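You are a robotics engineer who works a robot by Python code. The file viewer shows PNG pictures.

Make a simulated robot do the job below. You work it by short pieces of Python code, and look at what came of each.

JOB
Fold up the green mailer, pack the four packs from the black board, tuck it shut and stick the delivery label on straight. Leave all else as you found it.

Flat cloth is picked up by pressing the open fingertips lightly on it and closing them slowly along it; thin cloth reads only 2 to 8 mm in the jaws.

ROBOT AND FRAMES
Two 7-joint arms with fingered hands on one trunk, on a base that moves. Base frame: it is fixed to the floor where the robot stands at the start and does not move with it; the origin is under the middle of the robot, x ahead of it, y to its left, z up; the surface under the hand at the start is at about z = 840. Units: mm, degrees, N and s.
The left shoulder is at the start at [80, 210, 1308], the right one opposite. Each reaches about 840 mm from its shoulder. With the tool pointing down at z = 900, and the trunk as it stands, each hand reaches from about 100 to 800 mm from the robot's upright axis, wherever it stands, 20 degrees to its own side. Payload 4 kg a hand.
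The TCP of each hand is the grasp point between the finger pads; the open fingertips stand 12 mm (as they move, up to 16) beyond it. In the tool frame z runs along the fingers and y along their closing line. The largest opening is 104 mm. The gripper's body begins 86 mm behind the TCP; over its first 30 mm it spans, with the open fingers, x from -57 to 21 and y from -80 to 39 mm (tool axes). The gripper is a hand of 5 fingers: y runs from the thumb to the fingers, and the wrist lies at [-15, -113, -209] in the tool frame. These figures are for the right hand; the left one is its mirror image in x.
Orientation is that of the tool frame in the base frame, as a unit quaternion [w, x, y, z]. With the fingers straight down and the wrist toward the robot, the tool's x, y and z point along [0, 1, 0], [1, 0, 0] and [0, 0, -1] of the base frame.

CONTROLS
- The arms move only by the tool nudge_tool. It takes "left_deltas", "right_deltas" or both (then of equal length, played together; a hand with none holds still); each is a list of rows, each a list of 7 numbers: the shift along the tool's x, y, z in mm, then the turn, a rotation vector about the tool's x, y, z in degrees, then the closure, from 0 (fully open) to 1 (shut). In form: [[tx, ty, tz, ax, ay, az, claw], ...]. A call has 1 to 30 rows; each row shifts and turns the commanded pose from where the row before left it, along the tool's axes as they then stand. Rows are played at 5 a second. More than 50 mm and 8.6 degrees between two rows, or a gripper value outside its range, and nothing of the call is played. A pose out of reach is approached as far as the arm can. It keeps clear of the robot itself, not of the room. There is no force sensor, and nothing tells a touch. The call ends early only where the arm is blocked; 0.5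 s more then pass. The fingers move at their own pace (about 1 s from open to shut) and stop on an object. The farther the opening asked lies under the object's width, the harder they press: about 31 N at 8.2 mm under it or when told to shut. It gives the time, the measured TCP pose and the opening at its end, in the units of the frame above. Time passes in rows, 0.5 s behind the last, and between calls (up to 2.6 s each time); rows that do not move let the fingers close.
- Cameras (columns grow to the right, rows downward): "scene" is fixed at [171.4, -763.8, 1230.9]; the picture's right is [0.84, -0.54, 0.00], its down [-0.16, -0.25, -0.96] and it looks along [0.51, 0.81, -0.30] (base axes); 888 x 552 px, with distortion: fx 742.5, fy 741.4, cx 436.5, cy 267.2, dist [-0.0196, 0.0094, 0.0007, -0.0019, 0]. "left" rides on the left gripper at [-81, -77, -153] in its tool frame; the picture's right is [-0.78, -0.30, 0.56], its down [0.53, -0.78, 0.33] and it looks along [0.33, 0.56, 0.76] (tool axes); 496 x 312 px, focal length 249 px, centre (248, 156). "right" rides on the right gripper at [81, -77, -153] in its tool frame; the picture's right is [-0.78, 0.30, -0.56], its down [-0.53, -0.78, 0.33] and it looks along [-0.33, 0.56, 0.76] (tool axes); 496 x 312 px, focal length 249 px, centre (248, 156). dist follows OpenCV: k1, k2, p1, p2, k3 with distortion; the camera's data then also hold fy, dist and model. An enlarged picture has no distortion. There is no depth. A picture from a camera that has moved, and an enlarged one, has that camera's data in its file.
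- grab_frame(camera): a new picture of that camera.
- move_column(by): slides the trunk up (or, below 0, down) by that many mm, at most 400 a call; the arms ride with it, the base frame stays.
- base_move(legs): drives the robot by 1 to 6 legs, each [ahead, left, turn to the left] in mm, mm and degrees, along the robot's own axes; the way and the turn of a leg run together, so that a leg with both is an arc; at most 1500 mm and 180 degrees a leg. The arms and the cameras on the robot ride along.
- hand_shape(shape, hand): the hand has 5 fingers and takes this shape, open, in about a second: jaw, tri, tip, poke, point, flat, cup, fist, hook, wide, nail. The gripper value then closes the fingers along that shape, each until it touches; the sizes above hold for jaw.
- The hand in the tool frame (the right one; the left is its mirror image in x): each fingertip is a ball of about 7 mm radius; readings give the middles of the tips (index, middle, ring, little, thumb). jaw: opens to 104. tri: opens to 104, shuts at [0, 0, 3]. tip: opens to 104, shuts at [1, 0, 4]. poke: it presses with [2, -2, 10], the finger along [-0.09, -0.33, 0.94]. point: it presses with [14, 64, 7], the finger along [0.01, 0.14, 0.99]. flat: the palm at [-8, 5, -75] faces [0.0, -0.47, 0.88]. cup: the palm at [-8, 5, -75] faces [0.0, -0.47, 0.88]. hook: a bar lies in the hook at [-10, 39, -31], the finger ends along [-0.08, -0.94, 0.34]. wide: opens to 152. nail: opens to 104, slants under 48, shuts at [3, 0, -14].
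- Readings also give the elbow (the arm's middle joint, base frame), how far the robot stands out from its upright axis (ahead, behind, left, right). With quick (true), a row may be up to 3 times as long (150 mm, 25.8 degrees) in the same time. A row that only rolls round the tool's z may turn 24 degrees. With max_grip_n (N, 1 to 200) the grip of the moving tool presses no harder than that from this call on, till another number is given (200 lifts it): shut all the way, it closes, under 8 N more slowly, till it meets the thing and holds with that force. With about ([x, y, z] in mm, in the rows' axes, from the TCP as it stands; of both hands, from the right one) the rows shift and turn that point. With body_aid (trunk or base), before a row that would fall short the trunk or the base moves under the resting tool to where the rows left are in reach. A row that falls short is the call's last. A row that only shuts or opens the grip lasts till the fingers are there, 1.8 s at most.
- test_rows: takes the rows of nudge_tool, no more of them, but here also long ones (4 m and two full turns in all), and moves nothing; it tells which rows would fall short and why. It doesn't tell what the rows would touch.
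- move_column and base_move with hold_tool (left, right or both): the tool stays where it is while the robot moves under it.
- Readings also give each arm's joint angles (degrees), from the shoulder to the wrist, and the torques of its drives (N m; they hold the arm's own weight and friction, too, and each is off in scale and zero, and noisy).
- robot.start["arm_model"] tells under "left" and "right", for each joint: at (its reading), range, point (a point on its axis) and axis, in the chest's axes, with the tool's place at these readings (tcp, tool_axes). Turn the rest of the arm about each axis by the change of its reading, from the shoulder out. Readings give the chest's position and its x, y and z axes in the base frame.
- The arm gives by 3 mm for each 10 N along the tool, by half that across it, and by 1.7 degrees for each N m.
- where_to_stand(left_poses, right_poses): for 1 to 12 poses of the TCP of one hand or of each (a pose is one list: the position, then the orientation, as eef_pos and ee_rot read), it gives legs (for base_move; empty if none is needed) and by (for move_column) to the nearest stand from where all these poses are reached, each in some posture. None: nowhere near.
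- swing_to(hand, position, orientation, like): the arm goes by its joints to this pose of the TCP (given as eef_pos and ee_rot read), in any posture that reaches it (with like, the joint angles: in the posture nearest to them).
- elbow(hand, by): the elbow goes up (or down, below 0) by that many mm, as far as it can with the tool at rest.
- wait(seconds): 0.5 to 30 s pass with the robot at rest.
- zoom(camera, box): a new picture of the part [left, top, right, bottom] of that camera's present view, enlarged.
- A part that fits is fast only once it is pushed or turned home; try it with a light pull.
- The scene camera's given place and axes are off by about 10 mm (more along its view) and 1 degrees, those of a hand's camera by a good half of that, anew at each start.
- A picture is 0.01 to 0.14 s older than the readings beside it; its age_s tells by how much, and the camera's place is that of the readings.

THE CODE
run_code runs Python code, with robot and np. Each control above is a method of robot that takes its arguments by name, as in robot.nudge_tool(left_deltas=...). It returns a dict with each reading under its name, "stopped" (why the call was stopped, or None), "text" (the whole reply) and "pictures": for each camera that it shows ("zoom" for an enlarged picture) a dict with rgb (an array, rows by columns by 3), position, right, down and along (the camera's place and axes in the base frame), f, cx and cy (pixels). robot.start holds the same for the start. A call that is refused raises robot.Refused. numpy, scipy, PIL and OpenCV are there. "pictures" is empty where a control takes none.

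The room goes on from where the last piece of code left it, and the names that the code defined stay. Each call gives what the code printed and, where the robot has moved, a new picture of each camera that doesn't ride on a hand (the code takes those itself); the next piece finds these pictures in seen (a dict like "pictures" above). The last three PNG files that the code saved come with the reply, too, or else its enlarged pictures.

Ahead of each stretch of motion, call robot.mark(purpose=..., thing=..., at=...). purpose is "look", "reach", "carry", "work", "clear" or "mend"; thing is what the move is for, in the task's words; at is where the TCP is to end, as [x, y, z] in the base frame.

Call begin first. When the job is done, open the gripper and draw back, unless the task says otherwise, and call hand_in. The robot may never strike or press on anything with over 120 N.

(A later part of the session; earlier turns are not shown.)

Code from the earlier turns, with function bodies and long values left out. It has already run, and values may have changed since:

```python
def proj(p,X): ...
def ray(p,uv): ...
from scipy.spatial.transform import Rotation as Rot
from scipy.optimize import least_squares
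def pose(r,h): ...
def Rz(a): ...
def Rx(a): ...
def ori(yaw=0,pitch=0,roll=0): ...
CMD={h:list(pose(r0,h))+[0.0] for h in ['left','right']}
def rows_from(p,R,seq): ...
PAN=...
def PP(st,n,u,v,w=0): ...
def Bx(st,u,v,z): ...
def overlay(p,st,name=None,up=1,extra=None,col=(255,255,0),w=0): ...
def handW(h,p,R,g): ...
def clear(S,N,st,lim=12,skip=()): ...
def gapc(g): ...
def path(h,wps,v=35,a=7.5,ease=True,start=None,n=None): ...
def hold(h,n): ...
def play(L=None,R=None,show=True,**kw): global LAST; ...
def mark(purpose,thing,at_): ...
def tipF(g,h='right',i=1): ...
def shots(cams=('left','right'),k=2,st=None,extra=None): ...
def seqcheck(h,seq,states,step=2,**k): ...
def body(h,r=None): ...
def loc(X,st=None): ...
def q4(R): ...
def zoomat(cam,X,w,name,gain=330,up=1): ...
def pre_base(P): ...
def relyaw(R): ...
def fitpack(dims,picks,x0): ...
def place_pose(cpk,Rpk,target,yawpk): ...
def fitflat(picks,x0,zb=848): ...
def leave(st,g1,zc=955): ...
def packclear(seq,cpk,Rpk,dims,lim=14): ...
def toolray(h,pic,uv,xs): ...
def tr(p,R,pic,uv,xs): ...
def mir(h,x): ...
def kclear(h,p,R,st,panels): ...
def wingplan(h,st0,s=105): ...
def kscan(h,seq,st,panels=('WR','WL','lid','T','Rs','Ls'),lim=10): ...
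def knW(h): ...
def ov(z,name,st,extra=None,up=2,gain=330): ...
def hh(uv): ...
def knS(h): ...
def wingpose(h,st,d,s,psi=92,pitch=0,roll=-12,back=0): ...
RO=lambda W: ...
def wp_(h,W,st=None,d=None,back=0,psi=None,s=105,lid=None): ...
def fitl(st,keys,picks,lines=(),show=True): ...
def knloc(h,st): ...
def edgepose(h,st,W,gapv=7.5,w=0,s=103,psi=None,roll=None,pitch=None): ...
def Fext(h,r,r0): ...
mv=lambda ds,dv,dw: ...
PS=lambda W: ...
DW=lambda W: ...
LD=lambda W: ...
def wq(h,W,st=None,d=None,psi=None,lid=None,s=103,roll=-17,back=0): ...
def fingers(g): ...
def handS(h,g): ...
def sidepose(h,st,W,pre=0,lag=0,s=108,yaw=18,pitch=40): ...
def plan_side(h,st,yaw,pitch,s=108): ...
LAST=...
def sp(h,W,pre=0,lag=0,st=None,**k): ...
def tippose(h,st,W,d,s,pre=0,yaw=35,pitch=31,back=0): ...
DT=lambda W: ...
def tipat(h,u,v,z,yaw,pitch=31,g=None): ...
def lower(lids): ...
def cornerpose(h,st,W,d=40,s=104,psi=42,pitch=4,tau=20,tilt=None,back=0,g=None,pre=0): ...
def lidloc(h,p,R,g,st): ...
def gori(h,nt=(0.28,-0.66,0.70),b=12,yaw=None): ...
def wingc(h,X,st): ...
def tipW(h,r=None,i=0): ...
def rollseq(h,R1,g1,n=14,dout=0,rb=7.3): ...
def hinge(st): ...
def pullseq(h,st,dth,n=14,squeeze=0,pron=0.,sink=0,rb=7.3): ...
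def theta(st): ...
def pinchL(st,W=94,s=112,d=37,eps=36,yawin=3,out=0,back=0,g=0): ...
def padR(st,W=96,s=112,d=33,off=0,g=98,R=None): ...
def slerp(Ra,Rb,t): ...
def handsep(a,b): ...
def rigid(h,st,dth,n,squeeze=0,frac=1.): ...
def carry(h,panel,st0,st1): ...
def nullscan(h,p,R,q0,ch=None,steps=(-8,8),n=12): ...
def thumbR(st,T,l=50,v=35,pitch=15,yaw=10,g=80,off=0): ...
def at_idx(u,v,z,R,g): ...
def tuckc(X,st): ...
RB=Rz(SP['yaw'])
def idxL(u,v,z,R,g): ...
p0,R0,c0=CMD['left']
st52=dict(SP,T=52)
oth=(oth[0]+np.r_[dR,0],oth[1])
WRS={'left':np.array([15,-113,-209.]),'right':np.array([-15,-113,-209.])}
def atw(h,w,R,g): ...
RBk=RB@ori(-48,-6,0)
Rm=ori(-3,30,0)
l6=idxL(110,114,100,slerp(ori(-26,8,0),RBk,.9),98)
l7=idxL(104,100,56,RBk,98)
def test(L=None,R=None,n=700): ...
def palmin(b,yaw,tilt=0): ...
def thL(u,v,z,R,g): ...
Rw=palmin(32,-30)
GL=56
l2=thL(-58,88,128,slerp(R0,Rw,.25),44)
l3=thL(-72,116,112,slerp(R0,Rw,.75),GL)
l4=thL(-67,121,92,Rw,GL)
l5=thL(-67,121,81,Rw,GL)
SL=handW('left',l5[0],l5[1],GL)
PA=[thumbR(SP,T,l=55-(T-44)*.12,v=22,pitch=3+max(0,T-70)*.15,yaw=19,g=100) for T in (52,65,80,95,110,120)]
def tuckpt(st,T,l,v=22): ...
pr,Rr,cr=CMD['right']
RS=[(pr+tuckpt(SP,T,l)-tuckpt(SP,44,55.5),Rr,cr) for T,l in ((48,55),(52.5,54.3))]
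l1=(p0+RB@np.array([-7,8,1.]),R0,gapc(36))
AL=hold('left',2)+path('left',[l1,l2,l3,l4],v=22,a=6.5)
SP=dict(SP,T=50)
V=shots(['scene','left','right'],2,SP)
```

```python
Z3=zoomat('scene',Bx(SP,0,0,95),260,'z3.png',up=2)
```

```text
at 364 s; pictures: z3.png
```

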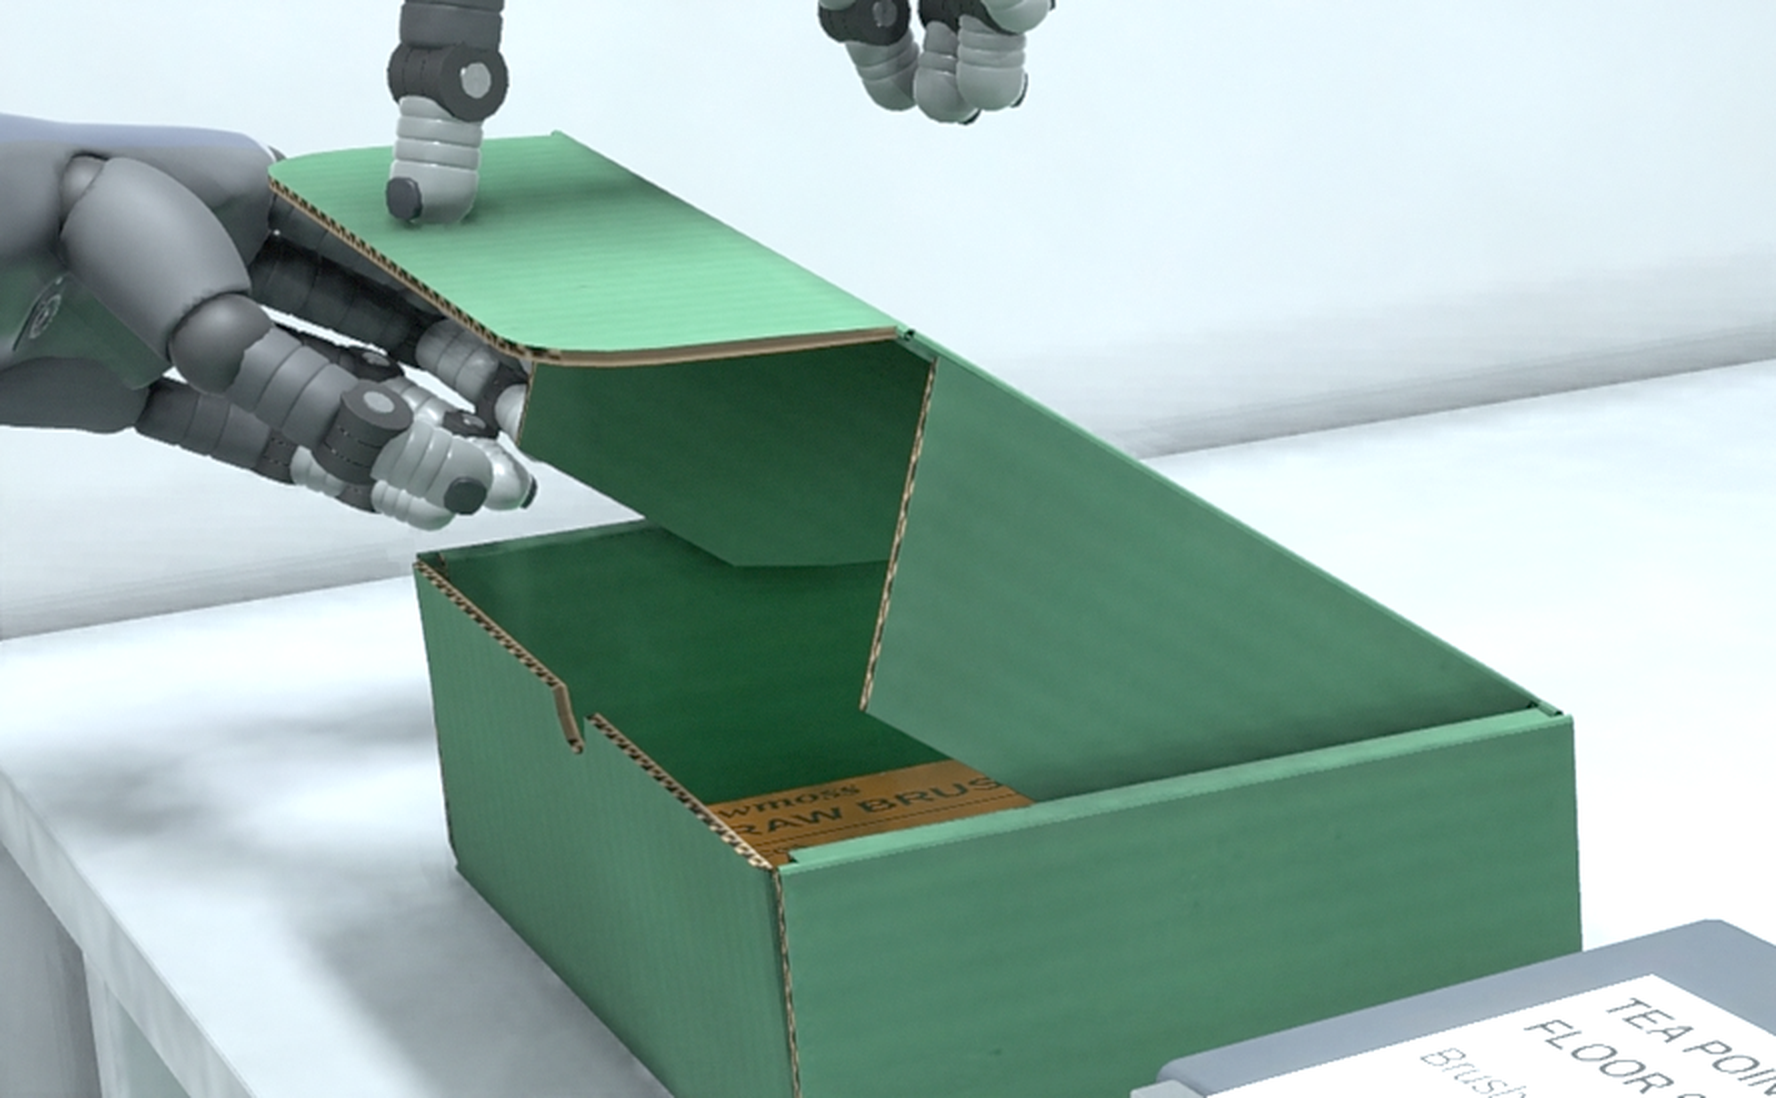

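```python
L_,R_,S_=V['left'],V['right'],V['scene']
picks=[('F',(-152,120.5),Z3,hh((416,565))),('F',(-152,-120.5),Z3,hh((768,866))),('F',(-152,11),Z3,hh((558,686))),('F',(-152,-11),Z3,hh((592,717))),('B',(152,-120.5),Z3,hh((1560,714))),
('F',(-79,120.5,-1.5),Z3,hh((457,867))),('lid',(307,112.5,0),Z3,hh((555,134))),('lid',(307,-112.5,0),Z3,hh((906,333))),('WR',(277.5,-176,0),Z3,hh((864,710))),('WL',(220,176,0),Z3,hh((736,566))),
('T',(374,87,0),Z3,hh((272,183))),('T',(374,-87,0),Z3,hh((502,341))),('T',(374,87,0),L_,(672,512)),('lid',(307,112.5),L_,(702,329)),('WL',(277.5,176,0),L_,(561,465)),('B',(152,120.5),R_,(403,233)),('B',(152,120.5),L_,(642,323))]
S1=fitl(dict(SP,T=38,lid=57),['x','y','yaw','lid','T','F'],picks)
print('theta',theta(S1));print(tuckc(tipW('right',i=4),S1), loc(tipW('left',i=4),S1))
print('F right',Fext('right',LAST,[0.91, 16.9, 1.23, 4.5, -0.75, 0.64, 0.0]).round(1))
overlay(Z3,S1,'z3.png',up=2)
```

```text
{'x': 527.57, 'y': 220.24, 'yaw': -1.35, 'lid': 56.78, 'T': 35.95, 'F': 89.54} res [ 2.7  2.5  0.7  1.5  2.5  2.1  3.   0.3  1.6  3.5  1.9  0.8 10.6  6.2
  2.6  3.3  2.7] []
theta 37.22
[52.  18.6 -8.5] [-71.04383794 117.63829776  92.14123166]
F right [2.1 2.9 1.3]
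at 364 s; pictures: z3.png
```

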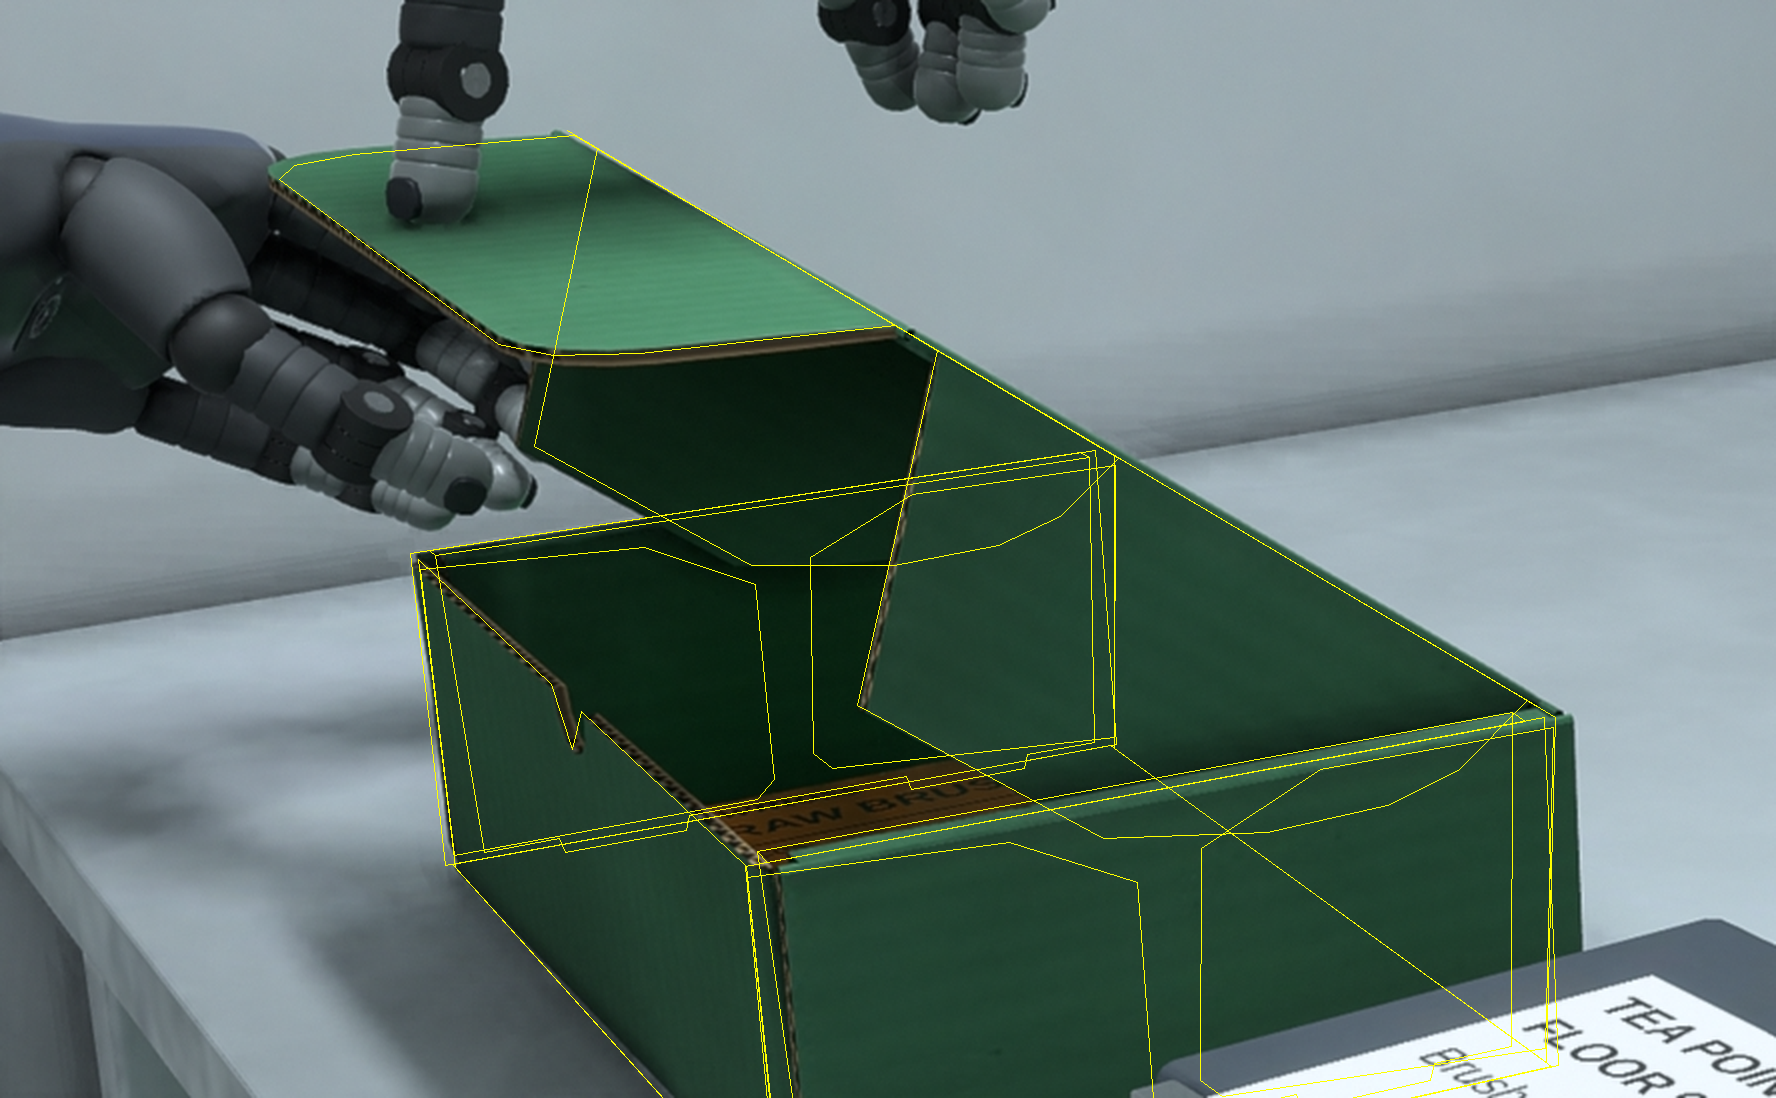

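```python
SP=dict(S1,F=88.5);RB=Rz(SP['yaw'])
Z2=zoomat('left',Bx(SP,-60,116,85),110,'z2.png',up=2)
Z1=zoomat('right',Bx(SP,-60,116,100),110,'z1.png',up=2)
Z4=zoomat('scene',Bx(SP,-55,116,85),80,'z4.png',up=1)
overlay(Z2,SP,'z2.png',up=2,extra=None)
```

```text
at 364 s; pictures: z1.png, z4.png, z2.png
```

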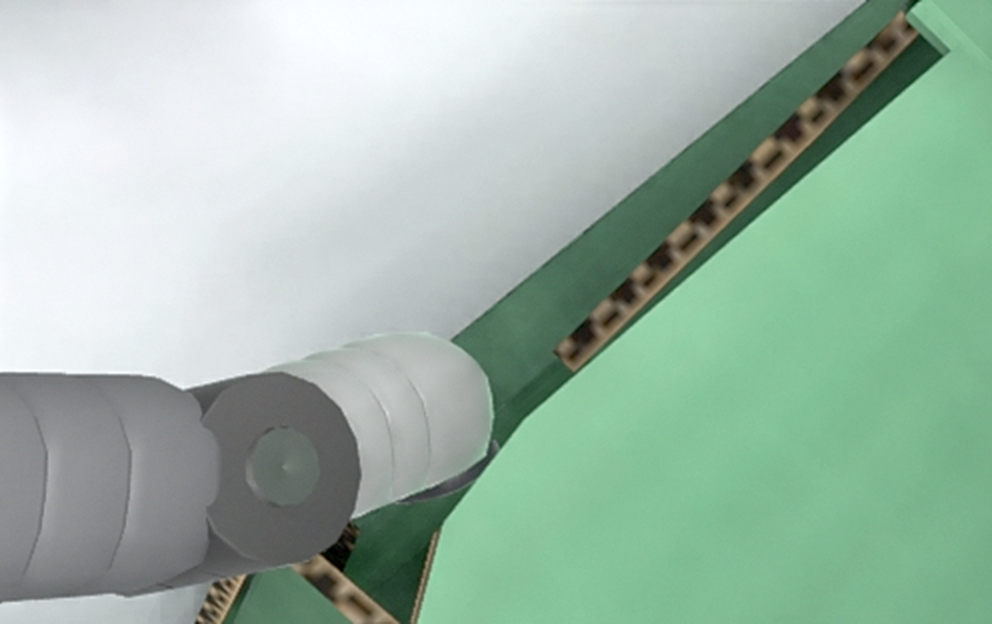

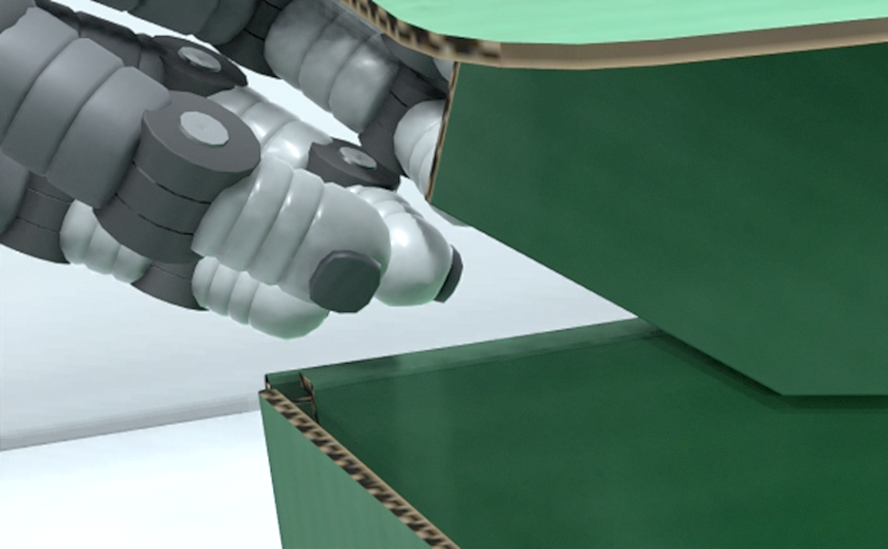

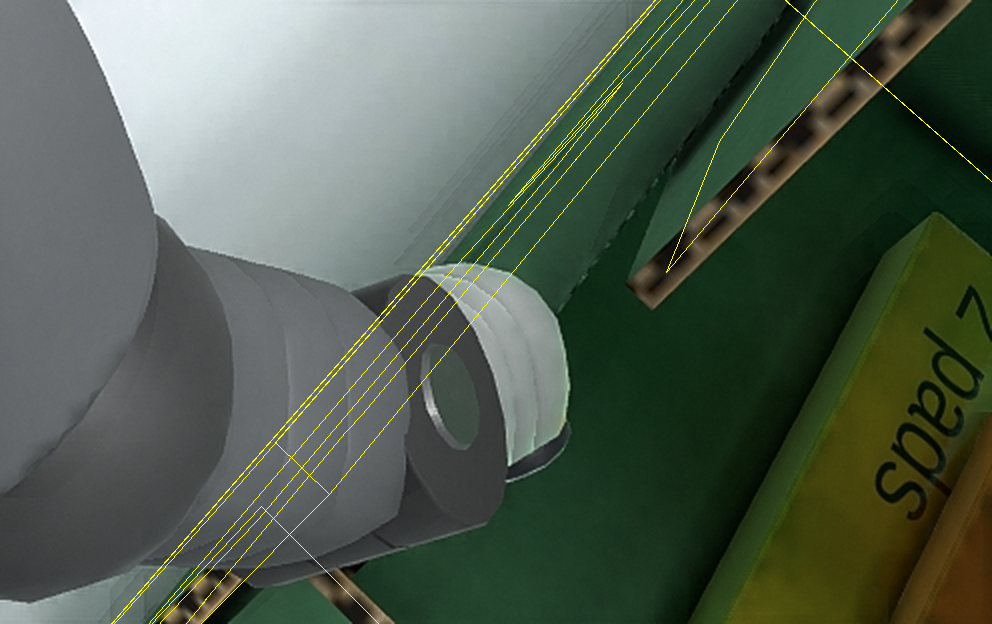

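```python
TH=tipW('left',i=4)
views=[(Z1,np.array(hh((410,415))),np.array(hh((566,360)))),(Z2,np.array(hh((470,367))),np.array(hh((641,297)))),(Z4,np.array((322,245.)),np.array((430,203.)))]
offs=[proj(p,TH)-t for p,t,c in views];print([(o*np.linalg.norm(TH-p['position'])/p['f']).round(1) for o,(p,_,_) in zip(offs,views)])
def rs(x): return np.concatenate([(proj(p,x)-c-o)*np.linalg.norm(x-p['position'])/p['f'] for (p,t,c),o in zip(views,offs)])
s=least_squares(rs,TH);print('corner',loc(s.x).round(1),s.fun.round(1),'model',loc(PP(SP,'WL',277.5,176,0)).round(1))
def edge(obs):
    def f(x):
        A=Bx(SP,-60,x[0],x[1]);D=RB@[1.,0,0];o=[]
        for k,uv in obs:
            p=views[k][0];d=ray(p,np.array(uv)+offs[k]);m=np.cross(D,d);o.append((A-p['position'])@m/np.linalg.norm(m))
        return o
    s=least_squares(f,[120,75]);return s.x.round(1),s.fun.round(1)
print('outer',edge([(0,hh((455,340))),(1,hh((443,258))),(2,(400,353))]))
print('inner',edge([(0,hh((530,400))),(1,hh((560,305))),(2,(400,378))]))
print('thumb',loc(TH).round(1))
```

```text
[array([-3.5, -1.1]), array([-2. , -0.9]), array([-0.1, -0.2])]
corner [-58.4 111.5  97.2] [ 1.  -0.2 -0.4 -0.4 -1.   0.4] model [-54.5 108.7  97.8]
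outer (array([123.8,  73.6]), array([ 1. , -1. , -0.1]))
inner (array([113.7,  73. ]), array([ 0.5, -0.5, -0.1]))
thumb [-71.  117.6  92.1]
at 364 s; pictures: none, as the robot has not moved
```

```python
pL,RL,cL=CMD['left'];t0=loc(TH)
def mvL(u,v,z): return (pL+RB@(np.array([u,v,z])-t0),RL,cL)
LS=[mvL(-67,116.8,87.5),mvL(-60,115.8,84),mvL(-54,115.3,82.3),mvL(-52.5,115.3,78)]
mark('work','left wall of the green mailer: steady the box and prop the lid',LS[-1][0])
tq0=list(LAST['left_joint torques'])
r=play(L=LS)
print(loc(tipW('left',i=4)).round(1),Fext('left',r,tq0).round(1))
V=shots(['left','right'],2,SP)
Z4=zoomat('scene',Bx(SP,-40,60,110),170,'z4.png',up=1.5)
```

```text
rows 4 t 365.7 chest [-22.8, -2.3, 1278.2] 
left pos [494.8 364.4 922.3] err [-1.1 -2.2  1.5] rot err [-0.1 -0.   0.1] gap 57.6 q [-74.5, -53.2, 61.7, 94.9, -17.1, -15.8, 140.7] el [-6.5, 435.7, 1106.8]
   tips [[-6.1, 34.6, 4.0], [10.2, 34.8, 4.1], [27.5, 35.9, 1.4], [42.6, 38.0, -11.7], [-2.1, -36.5, 3.1]] tq [-1.92, -8.59, 3.16, 4.25, -0.41, 0.18, -0.13]
[-53.2 110.8  81. ] [-6.2  0.3  4.3]
at 366 s; pictures: scene, left.png, right.png, z4.png
```

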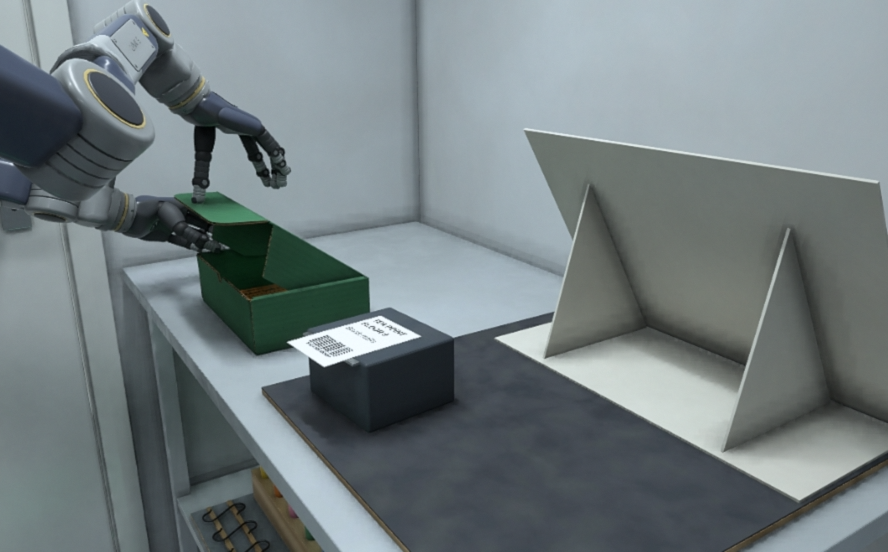

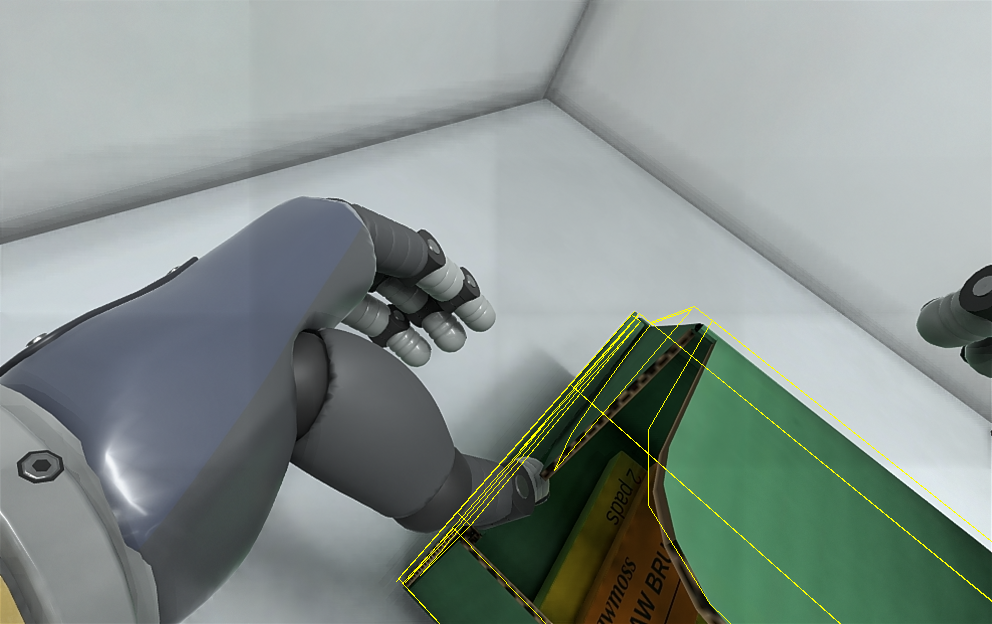

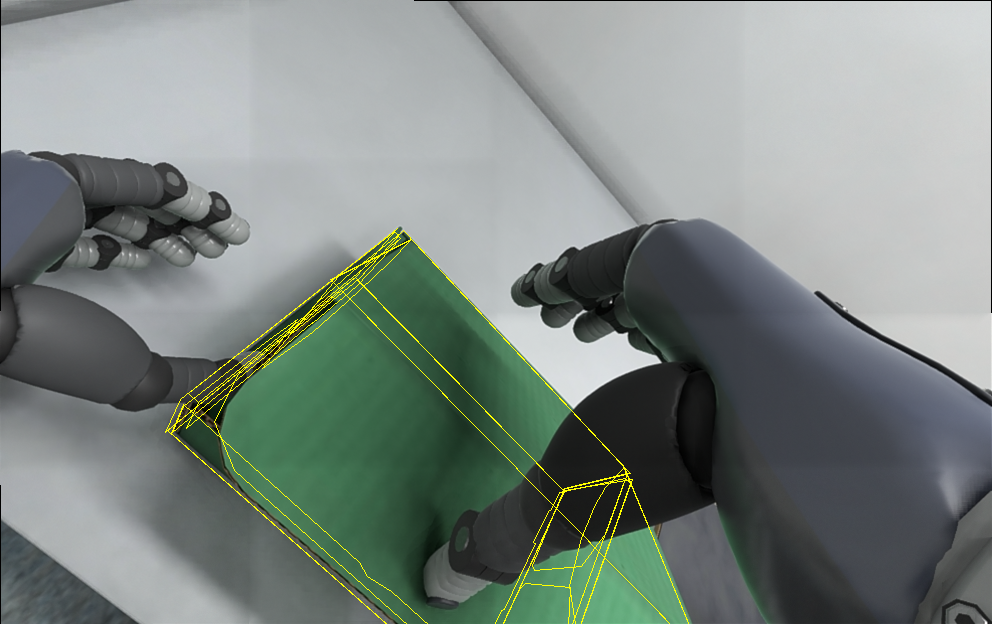

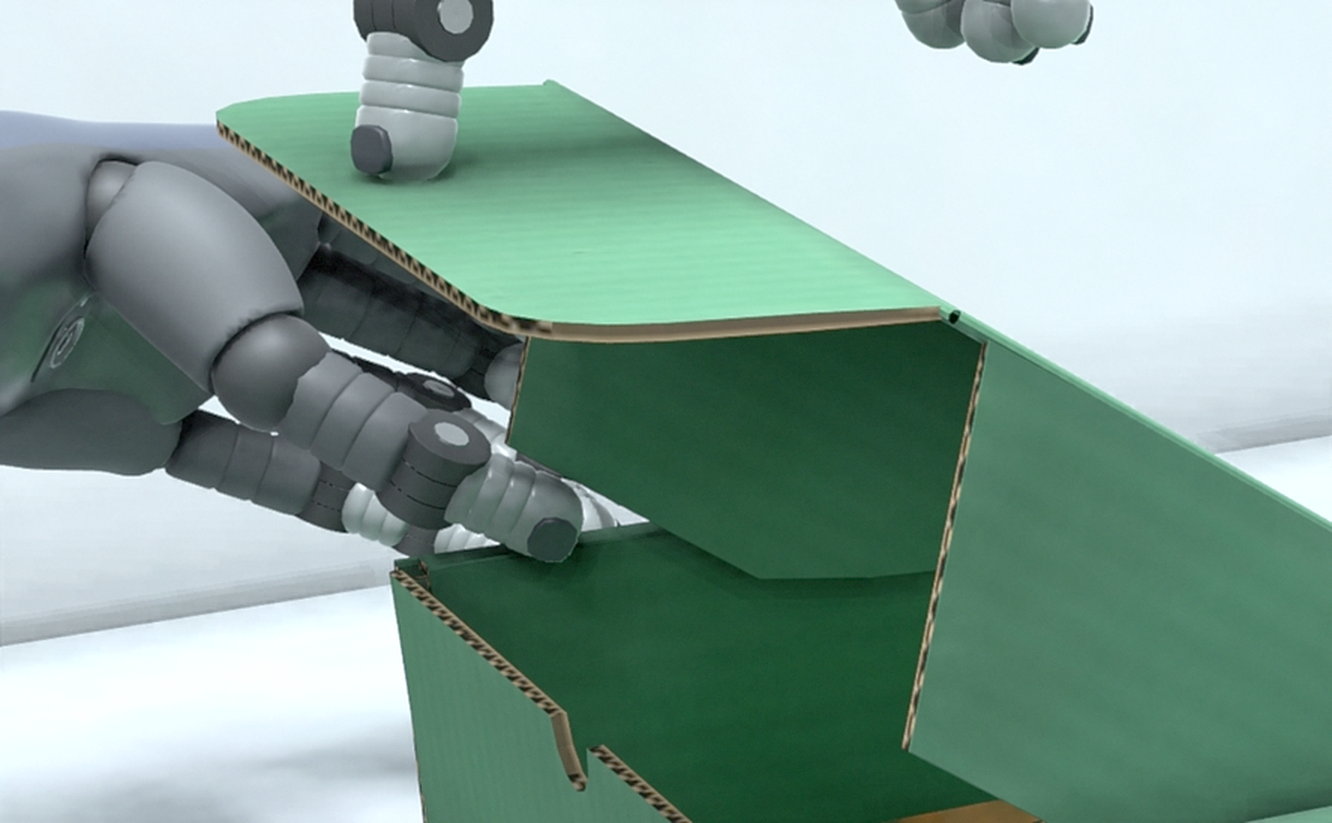

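```python
def arcR(st,seq,T0,l0,v=18.6):
    "seq: (lid,T,l,dpitch)"
    pr,Rr,cr=CMD['right'];g=104*(1-cr);C=pr+Rr@tipF(g,'right',4);X0=tuckpt(st,T0,l0,v);out=[]
    for lid,T,l,dp in seq:
        R=Rot.from_rotvec(-(RB@[0,1.,0])*np.radians(dp)).as_matrix()@Rr
        out.append((C+tuckpt(dict(st,lid=lid),T,l,v)-X0-R@tipF(g,'right',4),R,cr))
    return out
Ts=[38,44,52,60,68,76,84,90,94]
RS=arcR(SP,[(SP['lid']+min(1,(T-35)/20),T,52-(T-35)*.04,(T-35)*.07) for T in Ts],35,52)
pL,RL,cL=CMD['left'];LS=[(pL+RB@np.array([0,1.2,-2.5]),RL,cL)]
SL=handW('left',LS[0][0],RL,56)
o=seqcheck('right',RS,[dict(SP,T=T) for T in Ts],step=4,w=.0001,other=SL,lim=20)
mark('work','tuck flap of the green mailer: fold it down',RS[-1][0])
r=play(L=LS,R=RS)
SP=dict(SP,T=91,lid=SP['lid']+1)
print(loc(tipW('left',i=4)).round(1),tuckc(tipW('right',i=4),SP))
V=shots(['left','right'],2,SP)
Z3=zoomat('scene',Bx(SP,0,0,95),260,'z3.png',up=2)
```

```text
0        [-41  67 -41  43   7 -76  52]  el [ 266  -60 1149] wr [ 376  210 1224] ['T:th_tip -1'] other cam-cam 62
4        [-41  64 -42  43   4 -72  54]  el [ 260  -64 1135] wr [ 371  210 1192] ['lid:idx_tip 18', 'T:th_tip -3'] other cam-cam 34
8        [-41  64 -42  39   2 -68  55]  el [ 258  -63 1133] wr [ 378  210 1172] ['lid:idx_tip 14', 'T:th_tip -2'] other cam-cam 20
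rows 9 t 368.0 chest [-23.1, -4.0, 1278.9] 
left pos [494.9 364.3 922.1] err [-1.  -3.5  3.8] rot err [-0.5 -0.3 -0.1] gap 56.3 q [-74.5, -53.0, 62.0, 94.3, -17.0, -14.8, 140.8] el [-7.1, 434.6, 1105.2]
   tips [[-6.1, 34.6, 4.0], [10.2, 34.8, 4.1], [27.5, 35.9, 1.4], [42.6, 38.0, -11.7], [-0.4, -36.2, 3.3]] tq [-0.78, -8.89, 1.95, 2.24, -0.63, -0.62, -0.47]
right pos [505.7 255.3 978.6] err [-3.7  0.7  0.9] rot err [-0.1  0.8 -0.1] gap 99.7 q [-41.3, 64.1, -43.2, 39.7, 3.1, -68.6, 55.4] el [261.1, -63.3, 1138.2]
   tips [[6.1, 56.3, 4.3], [-10.2, 57.5, 4.1], [-26.9, 56.7, -0.2], [-43.5, 56.4, -18.1], [0.3, -64.3, -1.9]] tq [2.0, 12.96, 0.74, 3.2, -0.93, 0.14, -0.15]
[-53.6 111.5  79.4] [ 51.5  17.6 -17. ]
at 368 s; pictures: scene, left.png, right.png, z3.png
```

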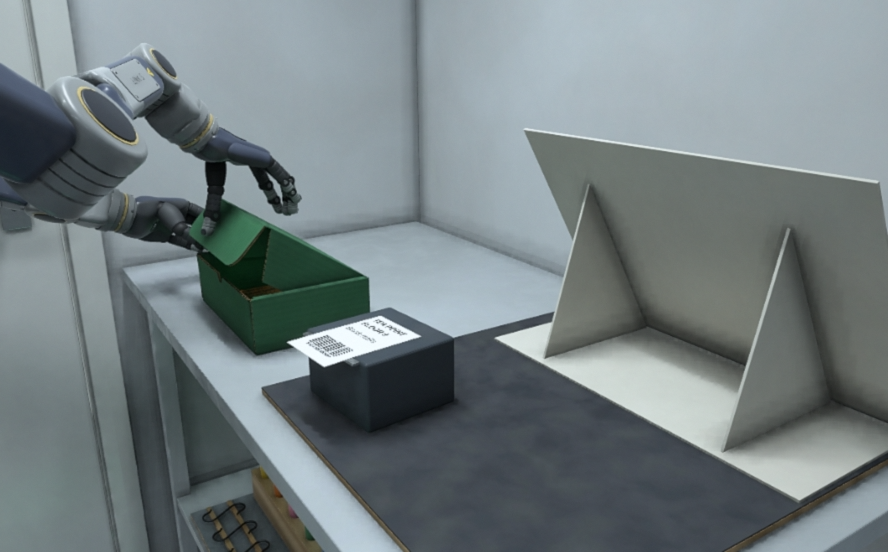

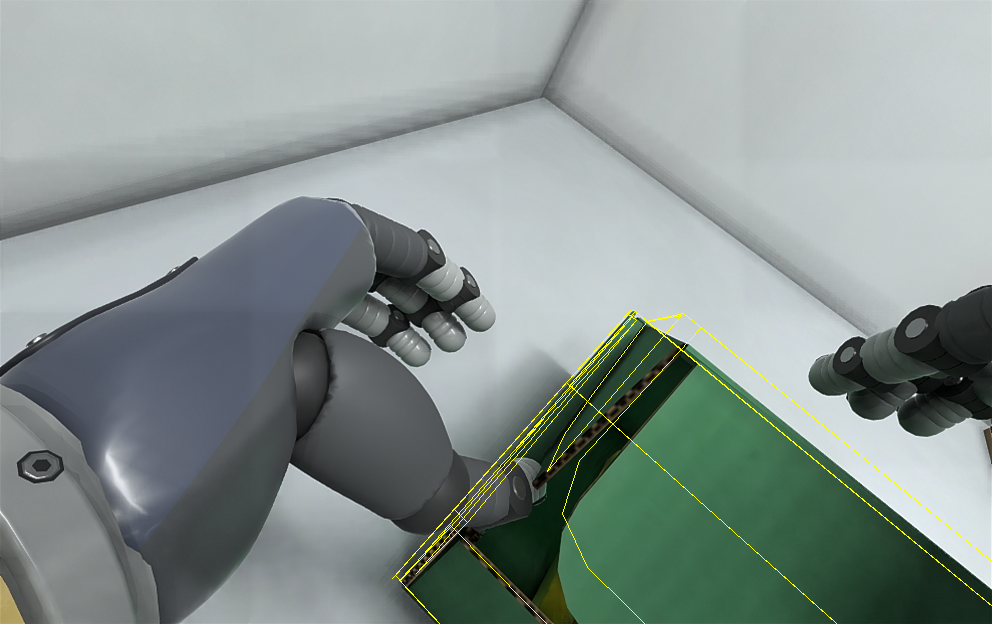

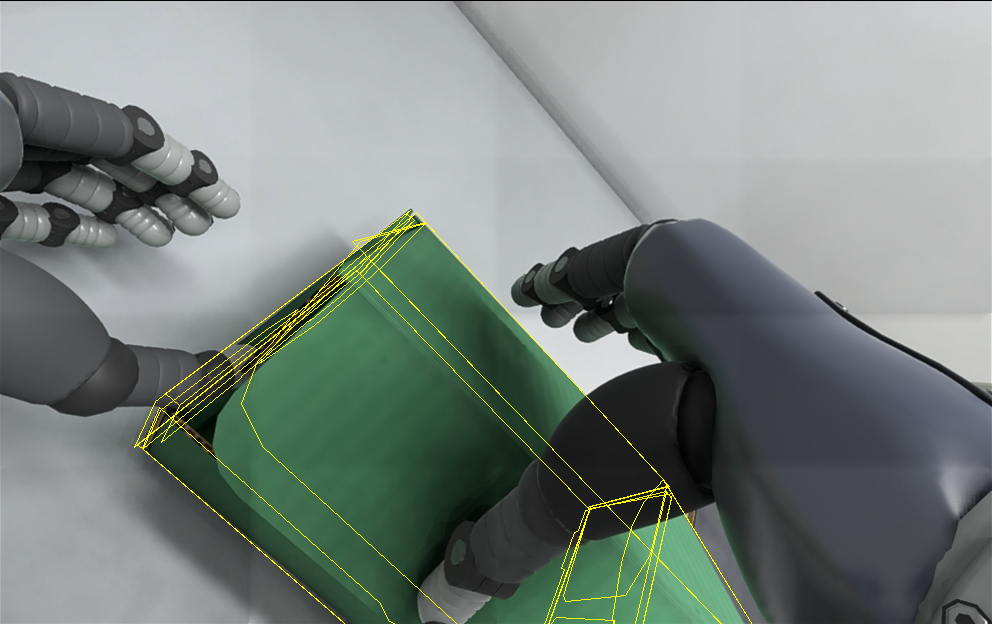

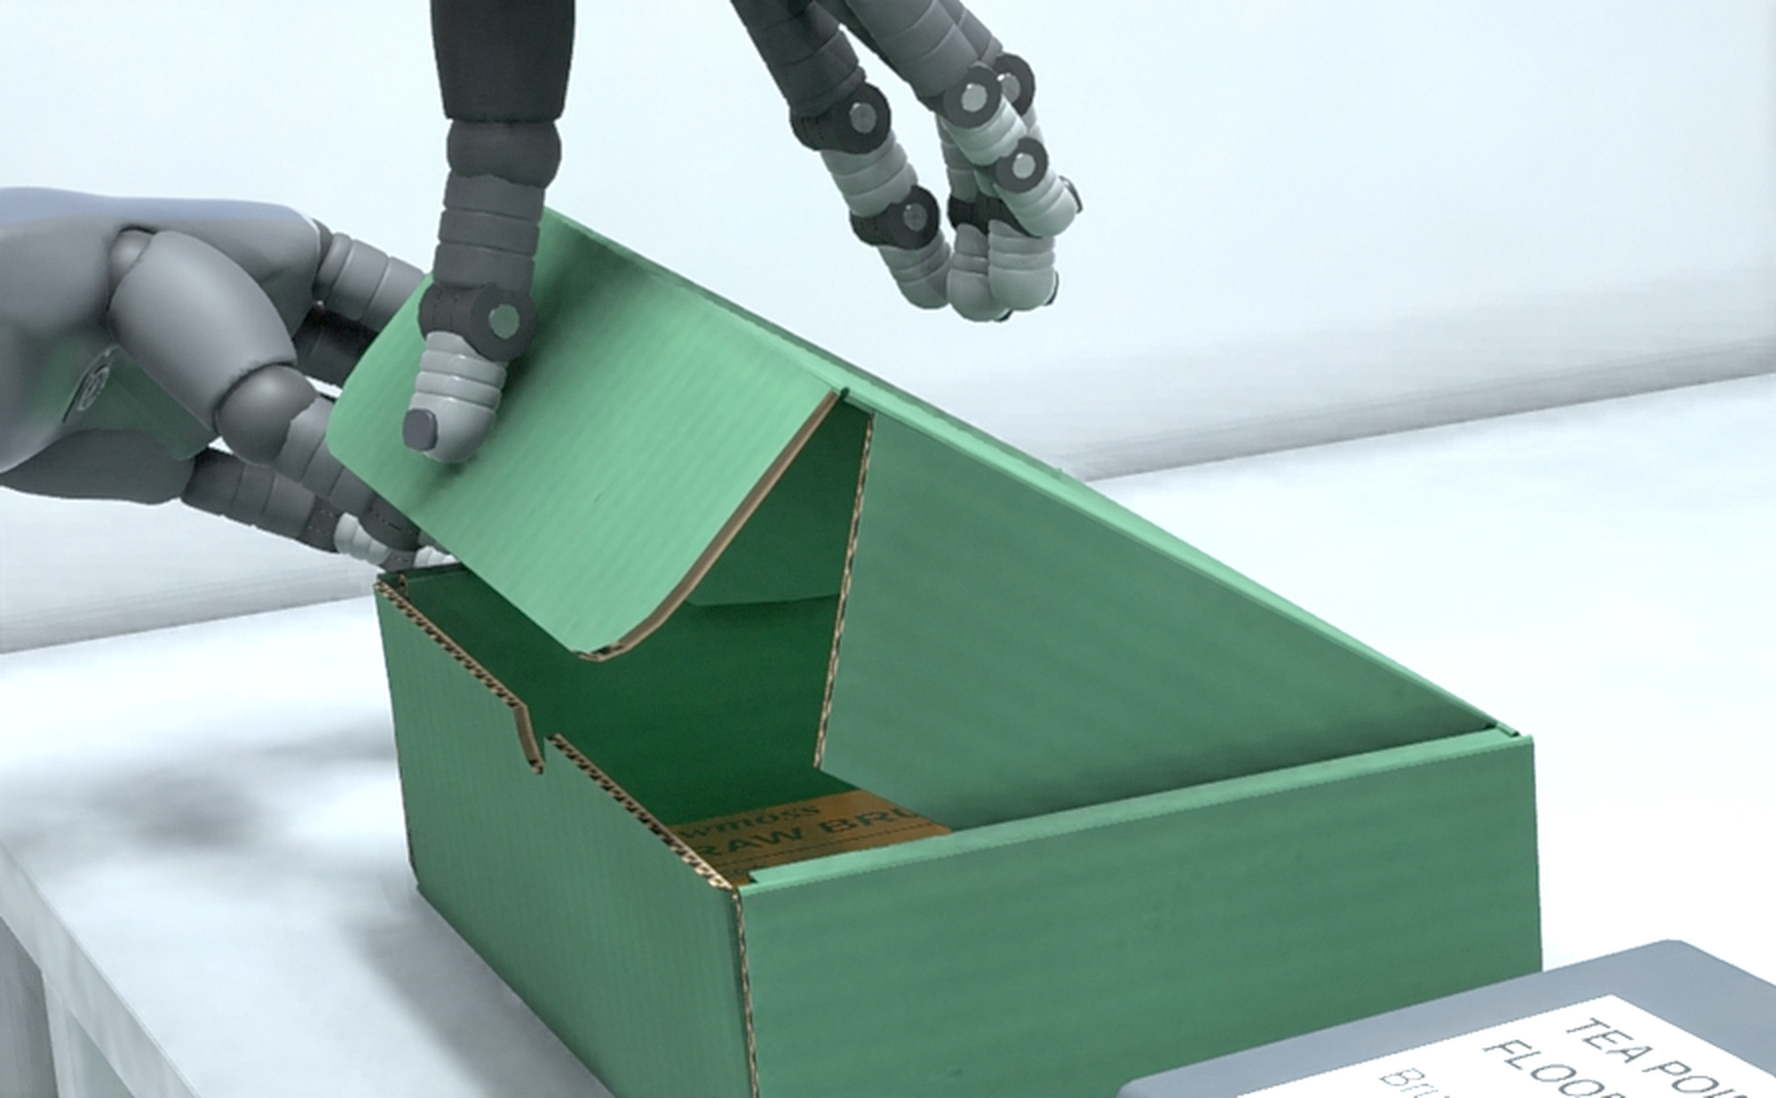

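```python
L_,R_=V['left'],V['right']
picks=[('F',(-152,120.5),Z3,hh((377,584))),('F',(-152,-120.5),Z3,hh((728,886))),('F',(-152,11),Z3,hh((518,708))),('F',(-152,-11),Z3,hh((552,738))),('B',(152,-120.5),Z3,hh((1519,735))),
('F',(-79,120.5,-1.5),Z3,hh((418,887))),('lid',(307,-112.5,0),Z3,hh((845,394))),('WR',(277.5,-176,0),Z3,hh((819,767))),('WL',(220,176,0),Z3,hh((690,603))),
('T',(374,87,-1.5),Z3,hh((328,452))),('T',(374,-87,-1.5),Z3,hh((573,650))),('B',(152,120.5),R_,(412,212)),('B',(152,120.5),L_,(640,322))]
S1=fitl(dict(SP,T=80),['x','y','yaw','lid','T'],picks)
print('theta',theta(S1));print(tuckc(tipW('right',i=4),S1), loc(tipW('left',i=4),S1))
print(lidloc('right',*pose(LAST,'right'),100,S1))
a,b=body('left'),body('right');d=np.linalg.norm(a[0][:,None,:3]-b[0][None,:,:3],axis=-1)-a[0][:,None,3]-b[0][None,:,3]
for k in np.argsort(d.ravel())[:5]:
    i,j=np.unravel_index(k,d.shape);print(a[1][i],b[1][j],d[i,j].round(0),loc(a[0][i,:3],S1).round(0),loc(b[0][j,:3],S1).round(0))
overlay(Z3,S1,'z3.png',up=2)
```

```text
{'x': 527.31, 'y': 217.91, 'yaw': -0.62, 'lid': 59.92, 'T': 79.16} res [0.7 1.8 0.7 1.3 1.  3.9 1.5 1.3 5.4 1.1 0.5 2.9 4.6] []
theta 34.08
[47.6 21.  -8.7] [-51.98391635 114.4674471   79.35651588]
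{'idx': [81.0, 58.0, -26.0], 'mid': [77.0, 41.0, -28.0], 'th': [165.0, 22.0, 45.0]}
cam cam 17.0 [-150.  133.  230.] [-133.   94.  279.]
cam cam 53.0 [-150.  133.  230.] [-123.   55.  280.]
cam cam 61.0 [-168.  145.  195.] [-133.   94.  279.]
cam wrist 81.0 [-150.  133.  230.] [-104.    3.  279.]
cam palm 87.0 [-150.  133.  230.] [-75.  25. 248.]
at 368 s; pictures: z3.png
```

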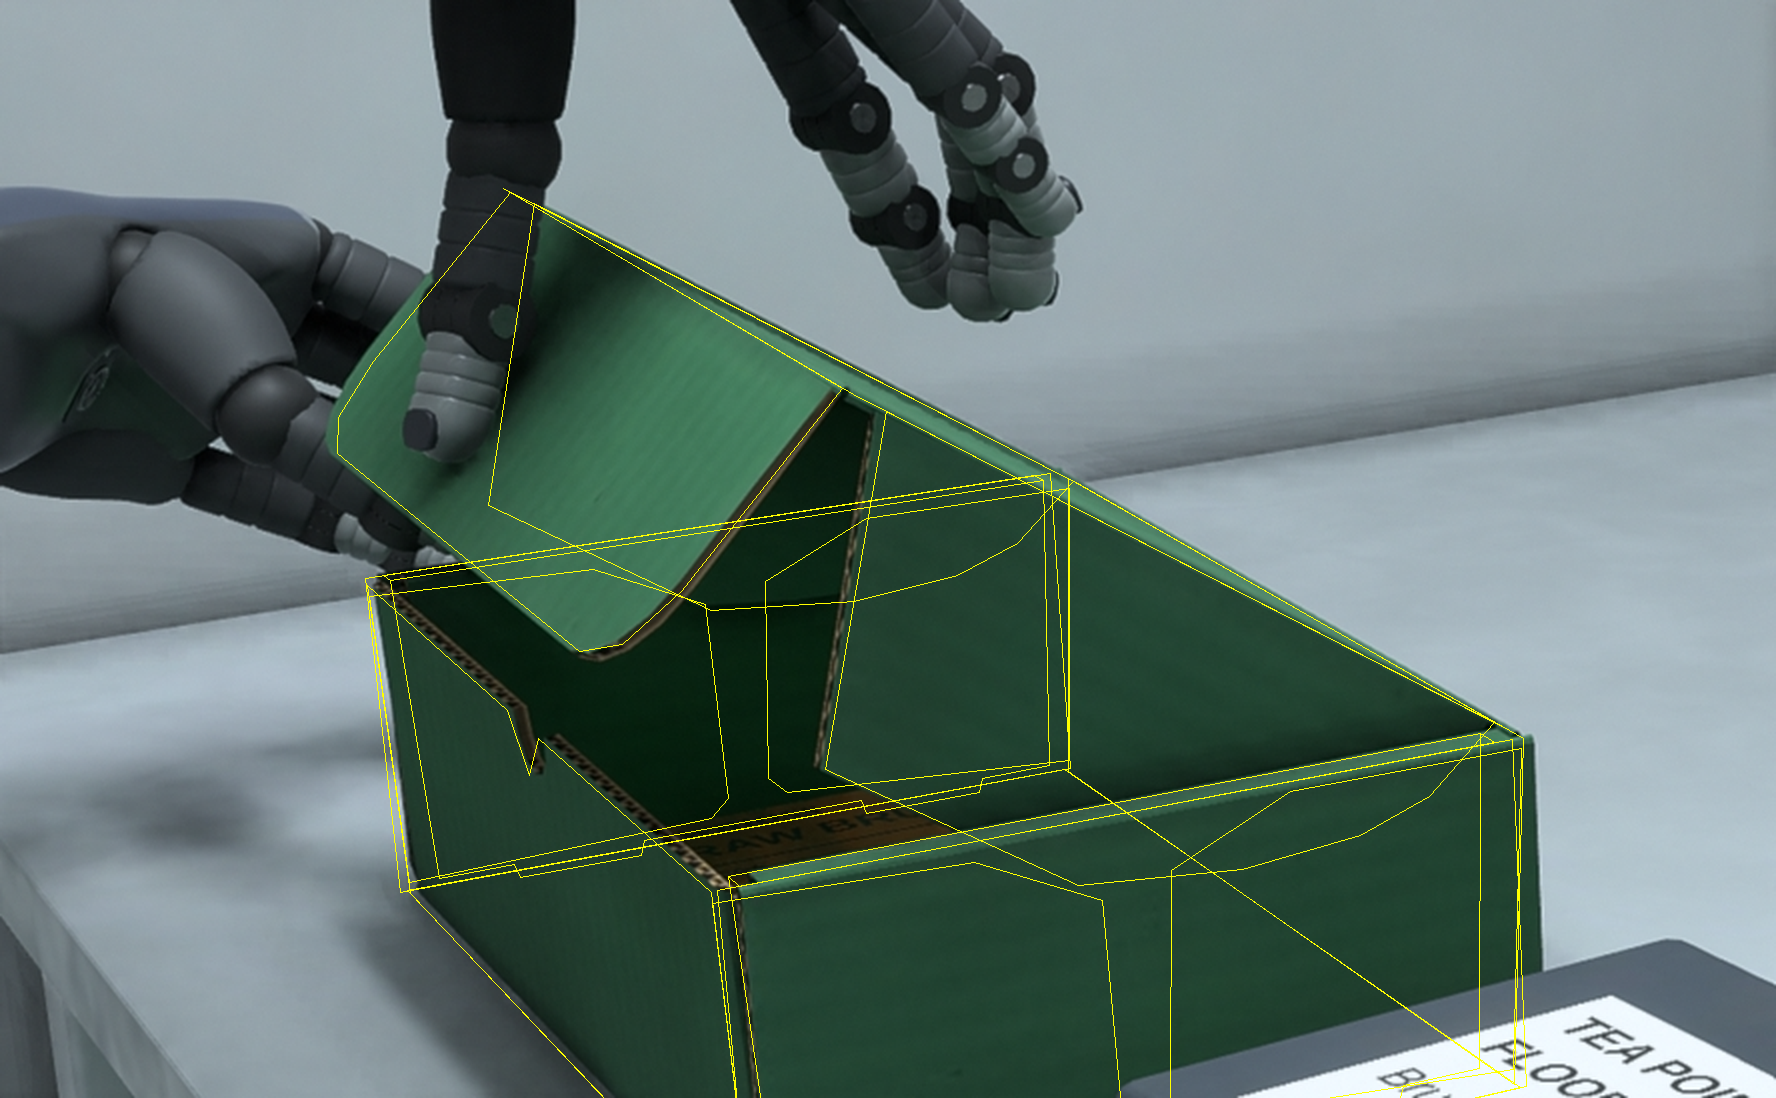

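```python
SP=dict(S1);RB=Rz(SP['yaw'])
pr,Rr,cr=CMD['right'];tt=np.array([0.3,-64.3,-1.9]);C=pr+Rr@tt;X0=tuckpt(SP,79.2,47.6,21)
RS=[];sts=[]
for t in (.1,.28,.5,.72,.9,1):
    T=79.2+18*t;R=Rz(9*t)@Rr@Rx(-9*t) 
    if (R@[0,0,1])[:2]@(R@[0,1,0])[:2]<(Rr@[0,0,1])[:2]@(Rr@[0,1,0])[:2]: print('pitch sign wrong')
    RS.append((C+tuckpt(SP,T,47.6-1.5*t,21)-X0-R@tt,R,gapc(100-28*t)));sts.append(dict(SP,T=T))
print(np.degrees(np.arcsin((RS[-1][1]@[0,1,0])[2])))
o=seqcheck('right',RS,sts,step=1,w=.0001,other=body('left'),lim=20)
r=test(R=RS,n=100)
```

```text
15.974097496487378
0        [-41  64 -43  39   2 -66  55]  el [ 258  -66 1133] wr [ 377  208 1169] ['lid:th 14', 'T:th -8'] other cam-cam 16
1        [-40  62 -44  41   1 -65  55]  el [ 258  -71 1128] wr [ 374  204 1165] ['lid:th 12', 'T:th -8'] other cam-cam 15
2        [-39  61 -44  43  -1 -63  54]  el [ 257  -76 1122] wr [ 371  199 1160] ['lid:th 9', 'T:th -8'] other cam-cam 14
3        [-39  60 -44  45  -2 -61  53]  el [ 257  -82 1116] wr [ 369  194 1155] ['lid:th 6', 'T:th -8'] other cam-cam 15
4        [-38  59 -45  46  -3 -59  53]  el [ 256  -87 1111] wr [ 368  189 1150] ['lid:th 3', 'T:th -8'] other cam-cam 17
5        [-37  58 -44  47  -4 -58  52]  el [ 255  -89 1108] wr [ 367  187 1148] ['lid:th 2', 'T:th -8'] other cam-cam 18
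every row is in reach
right fingertips at the last pose, as now bent (base frame): [[562.0, 291.0, 9
at 368 s; pictures: scene
```

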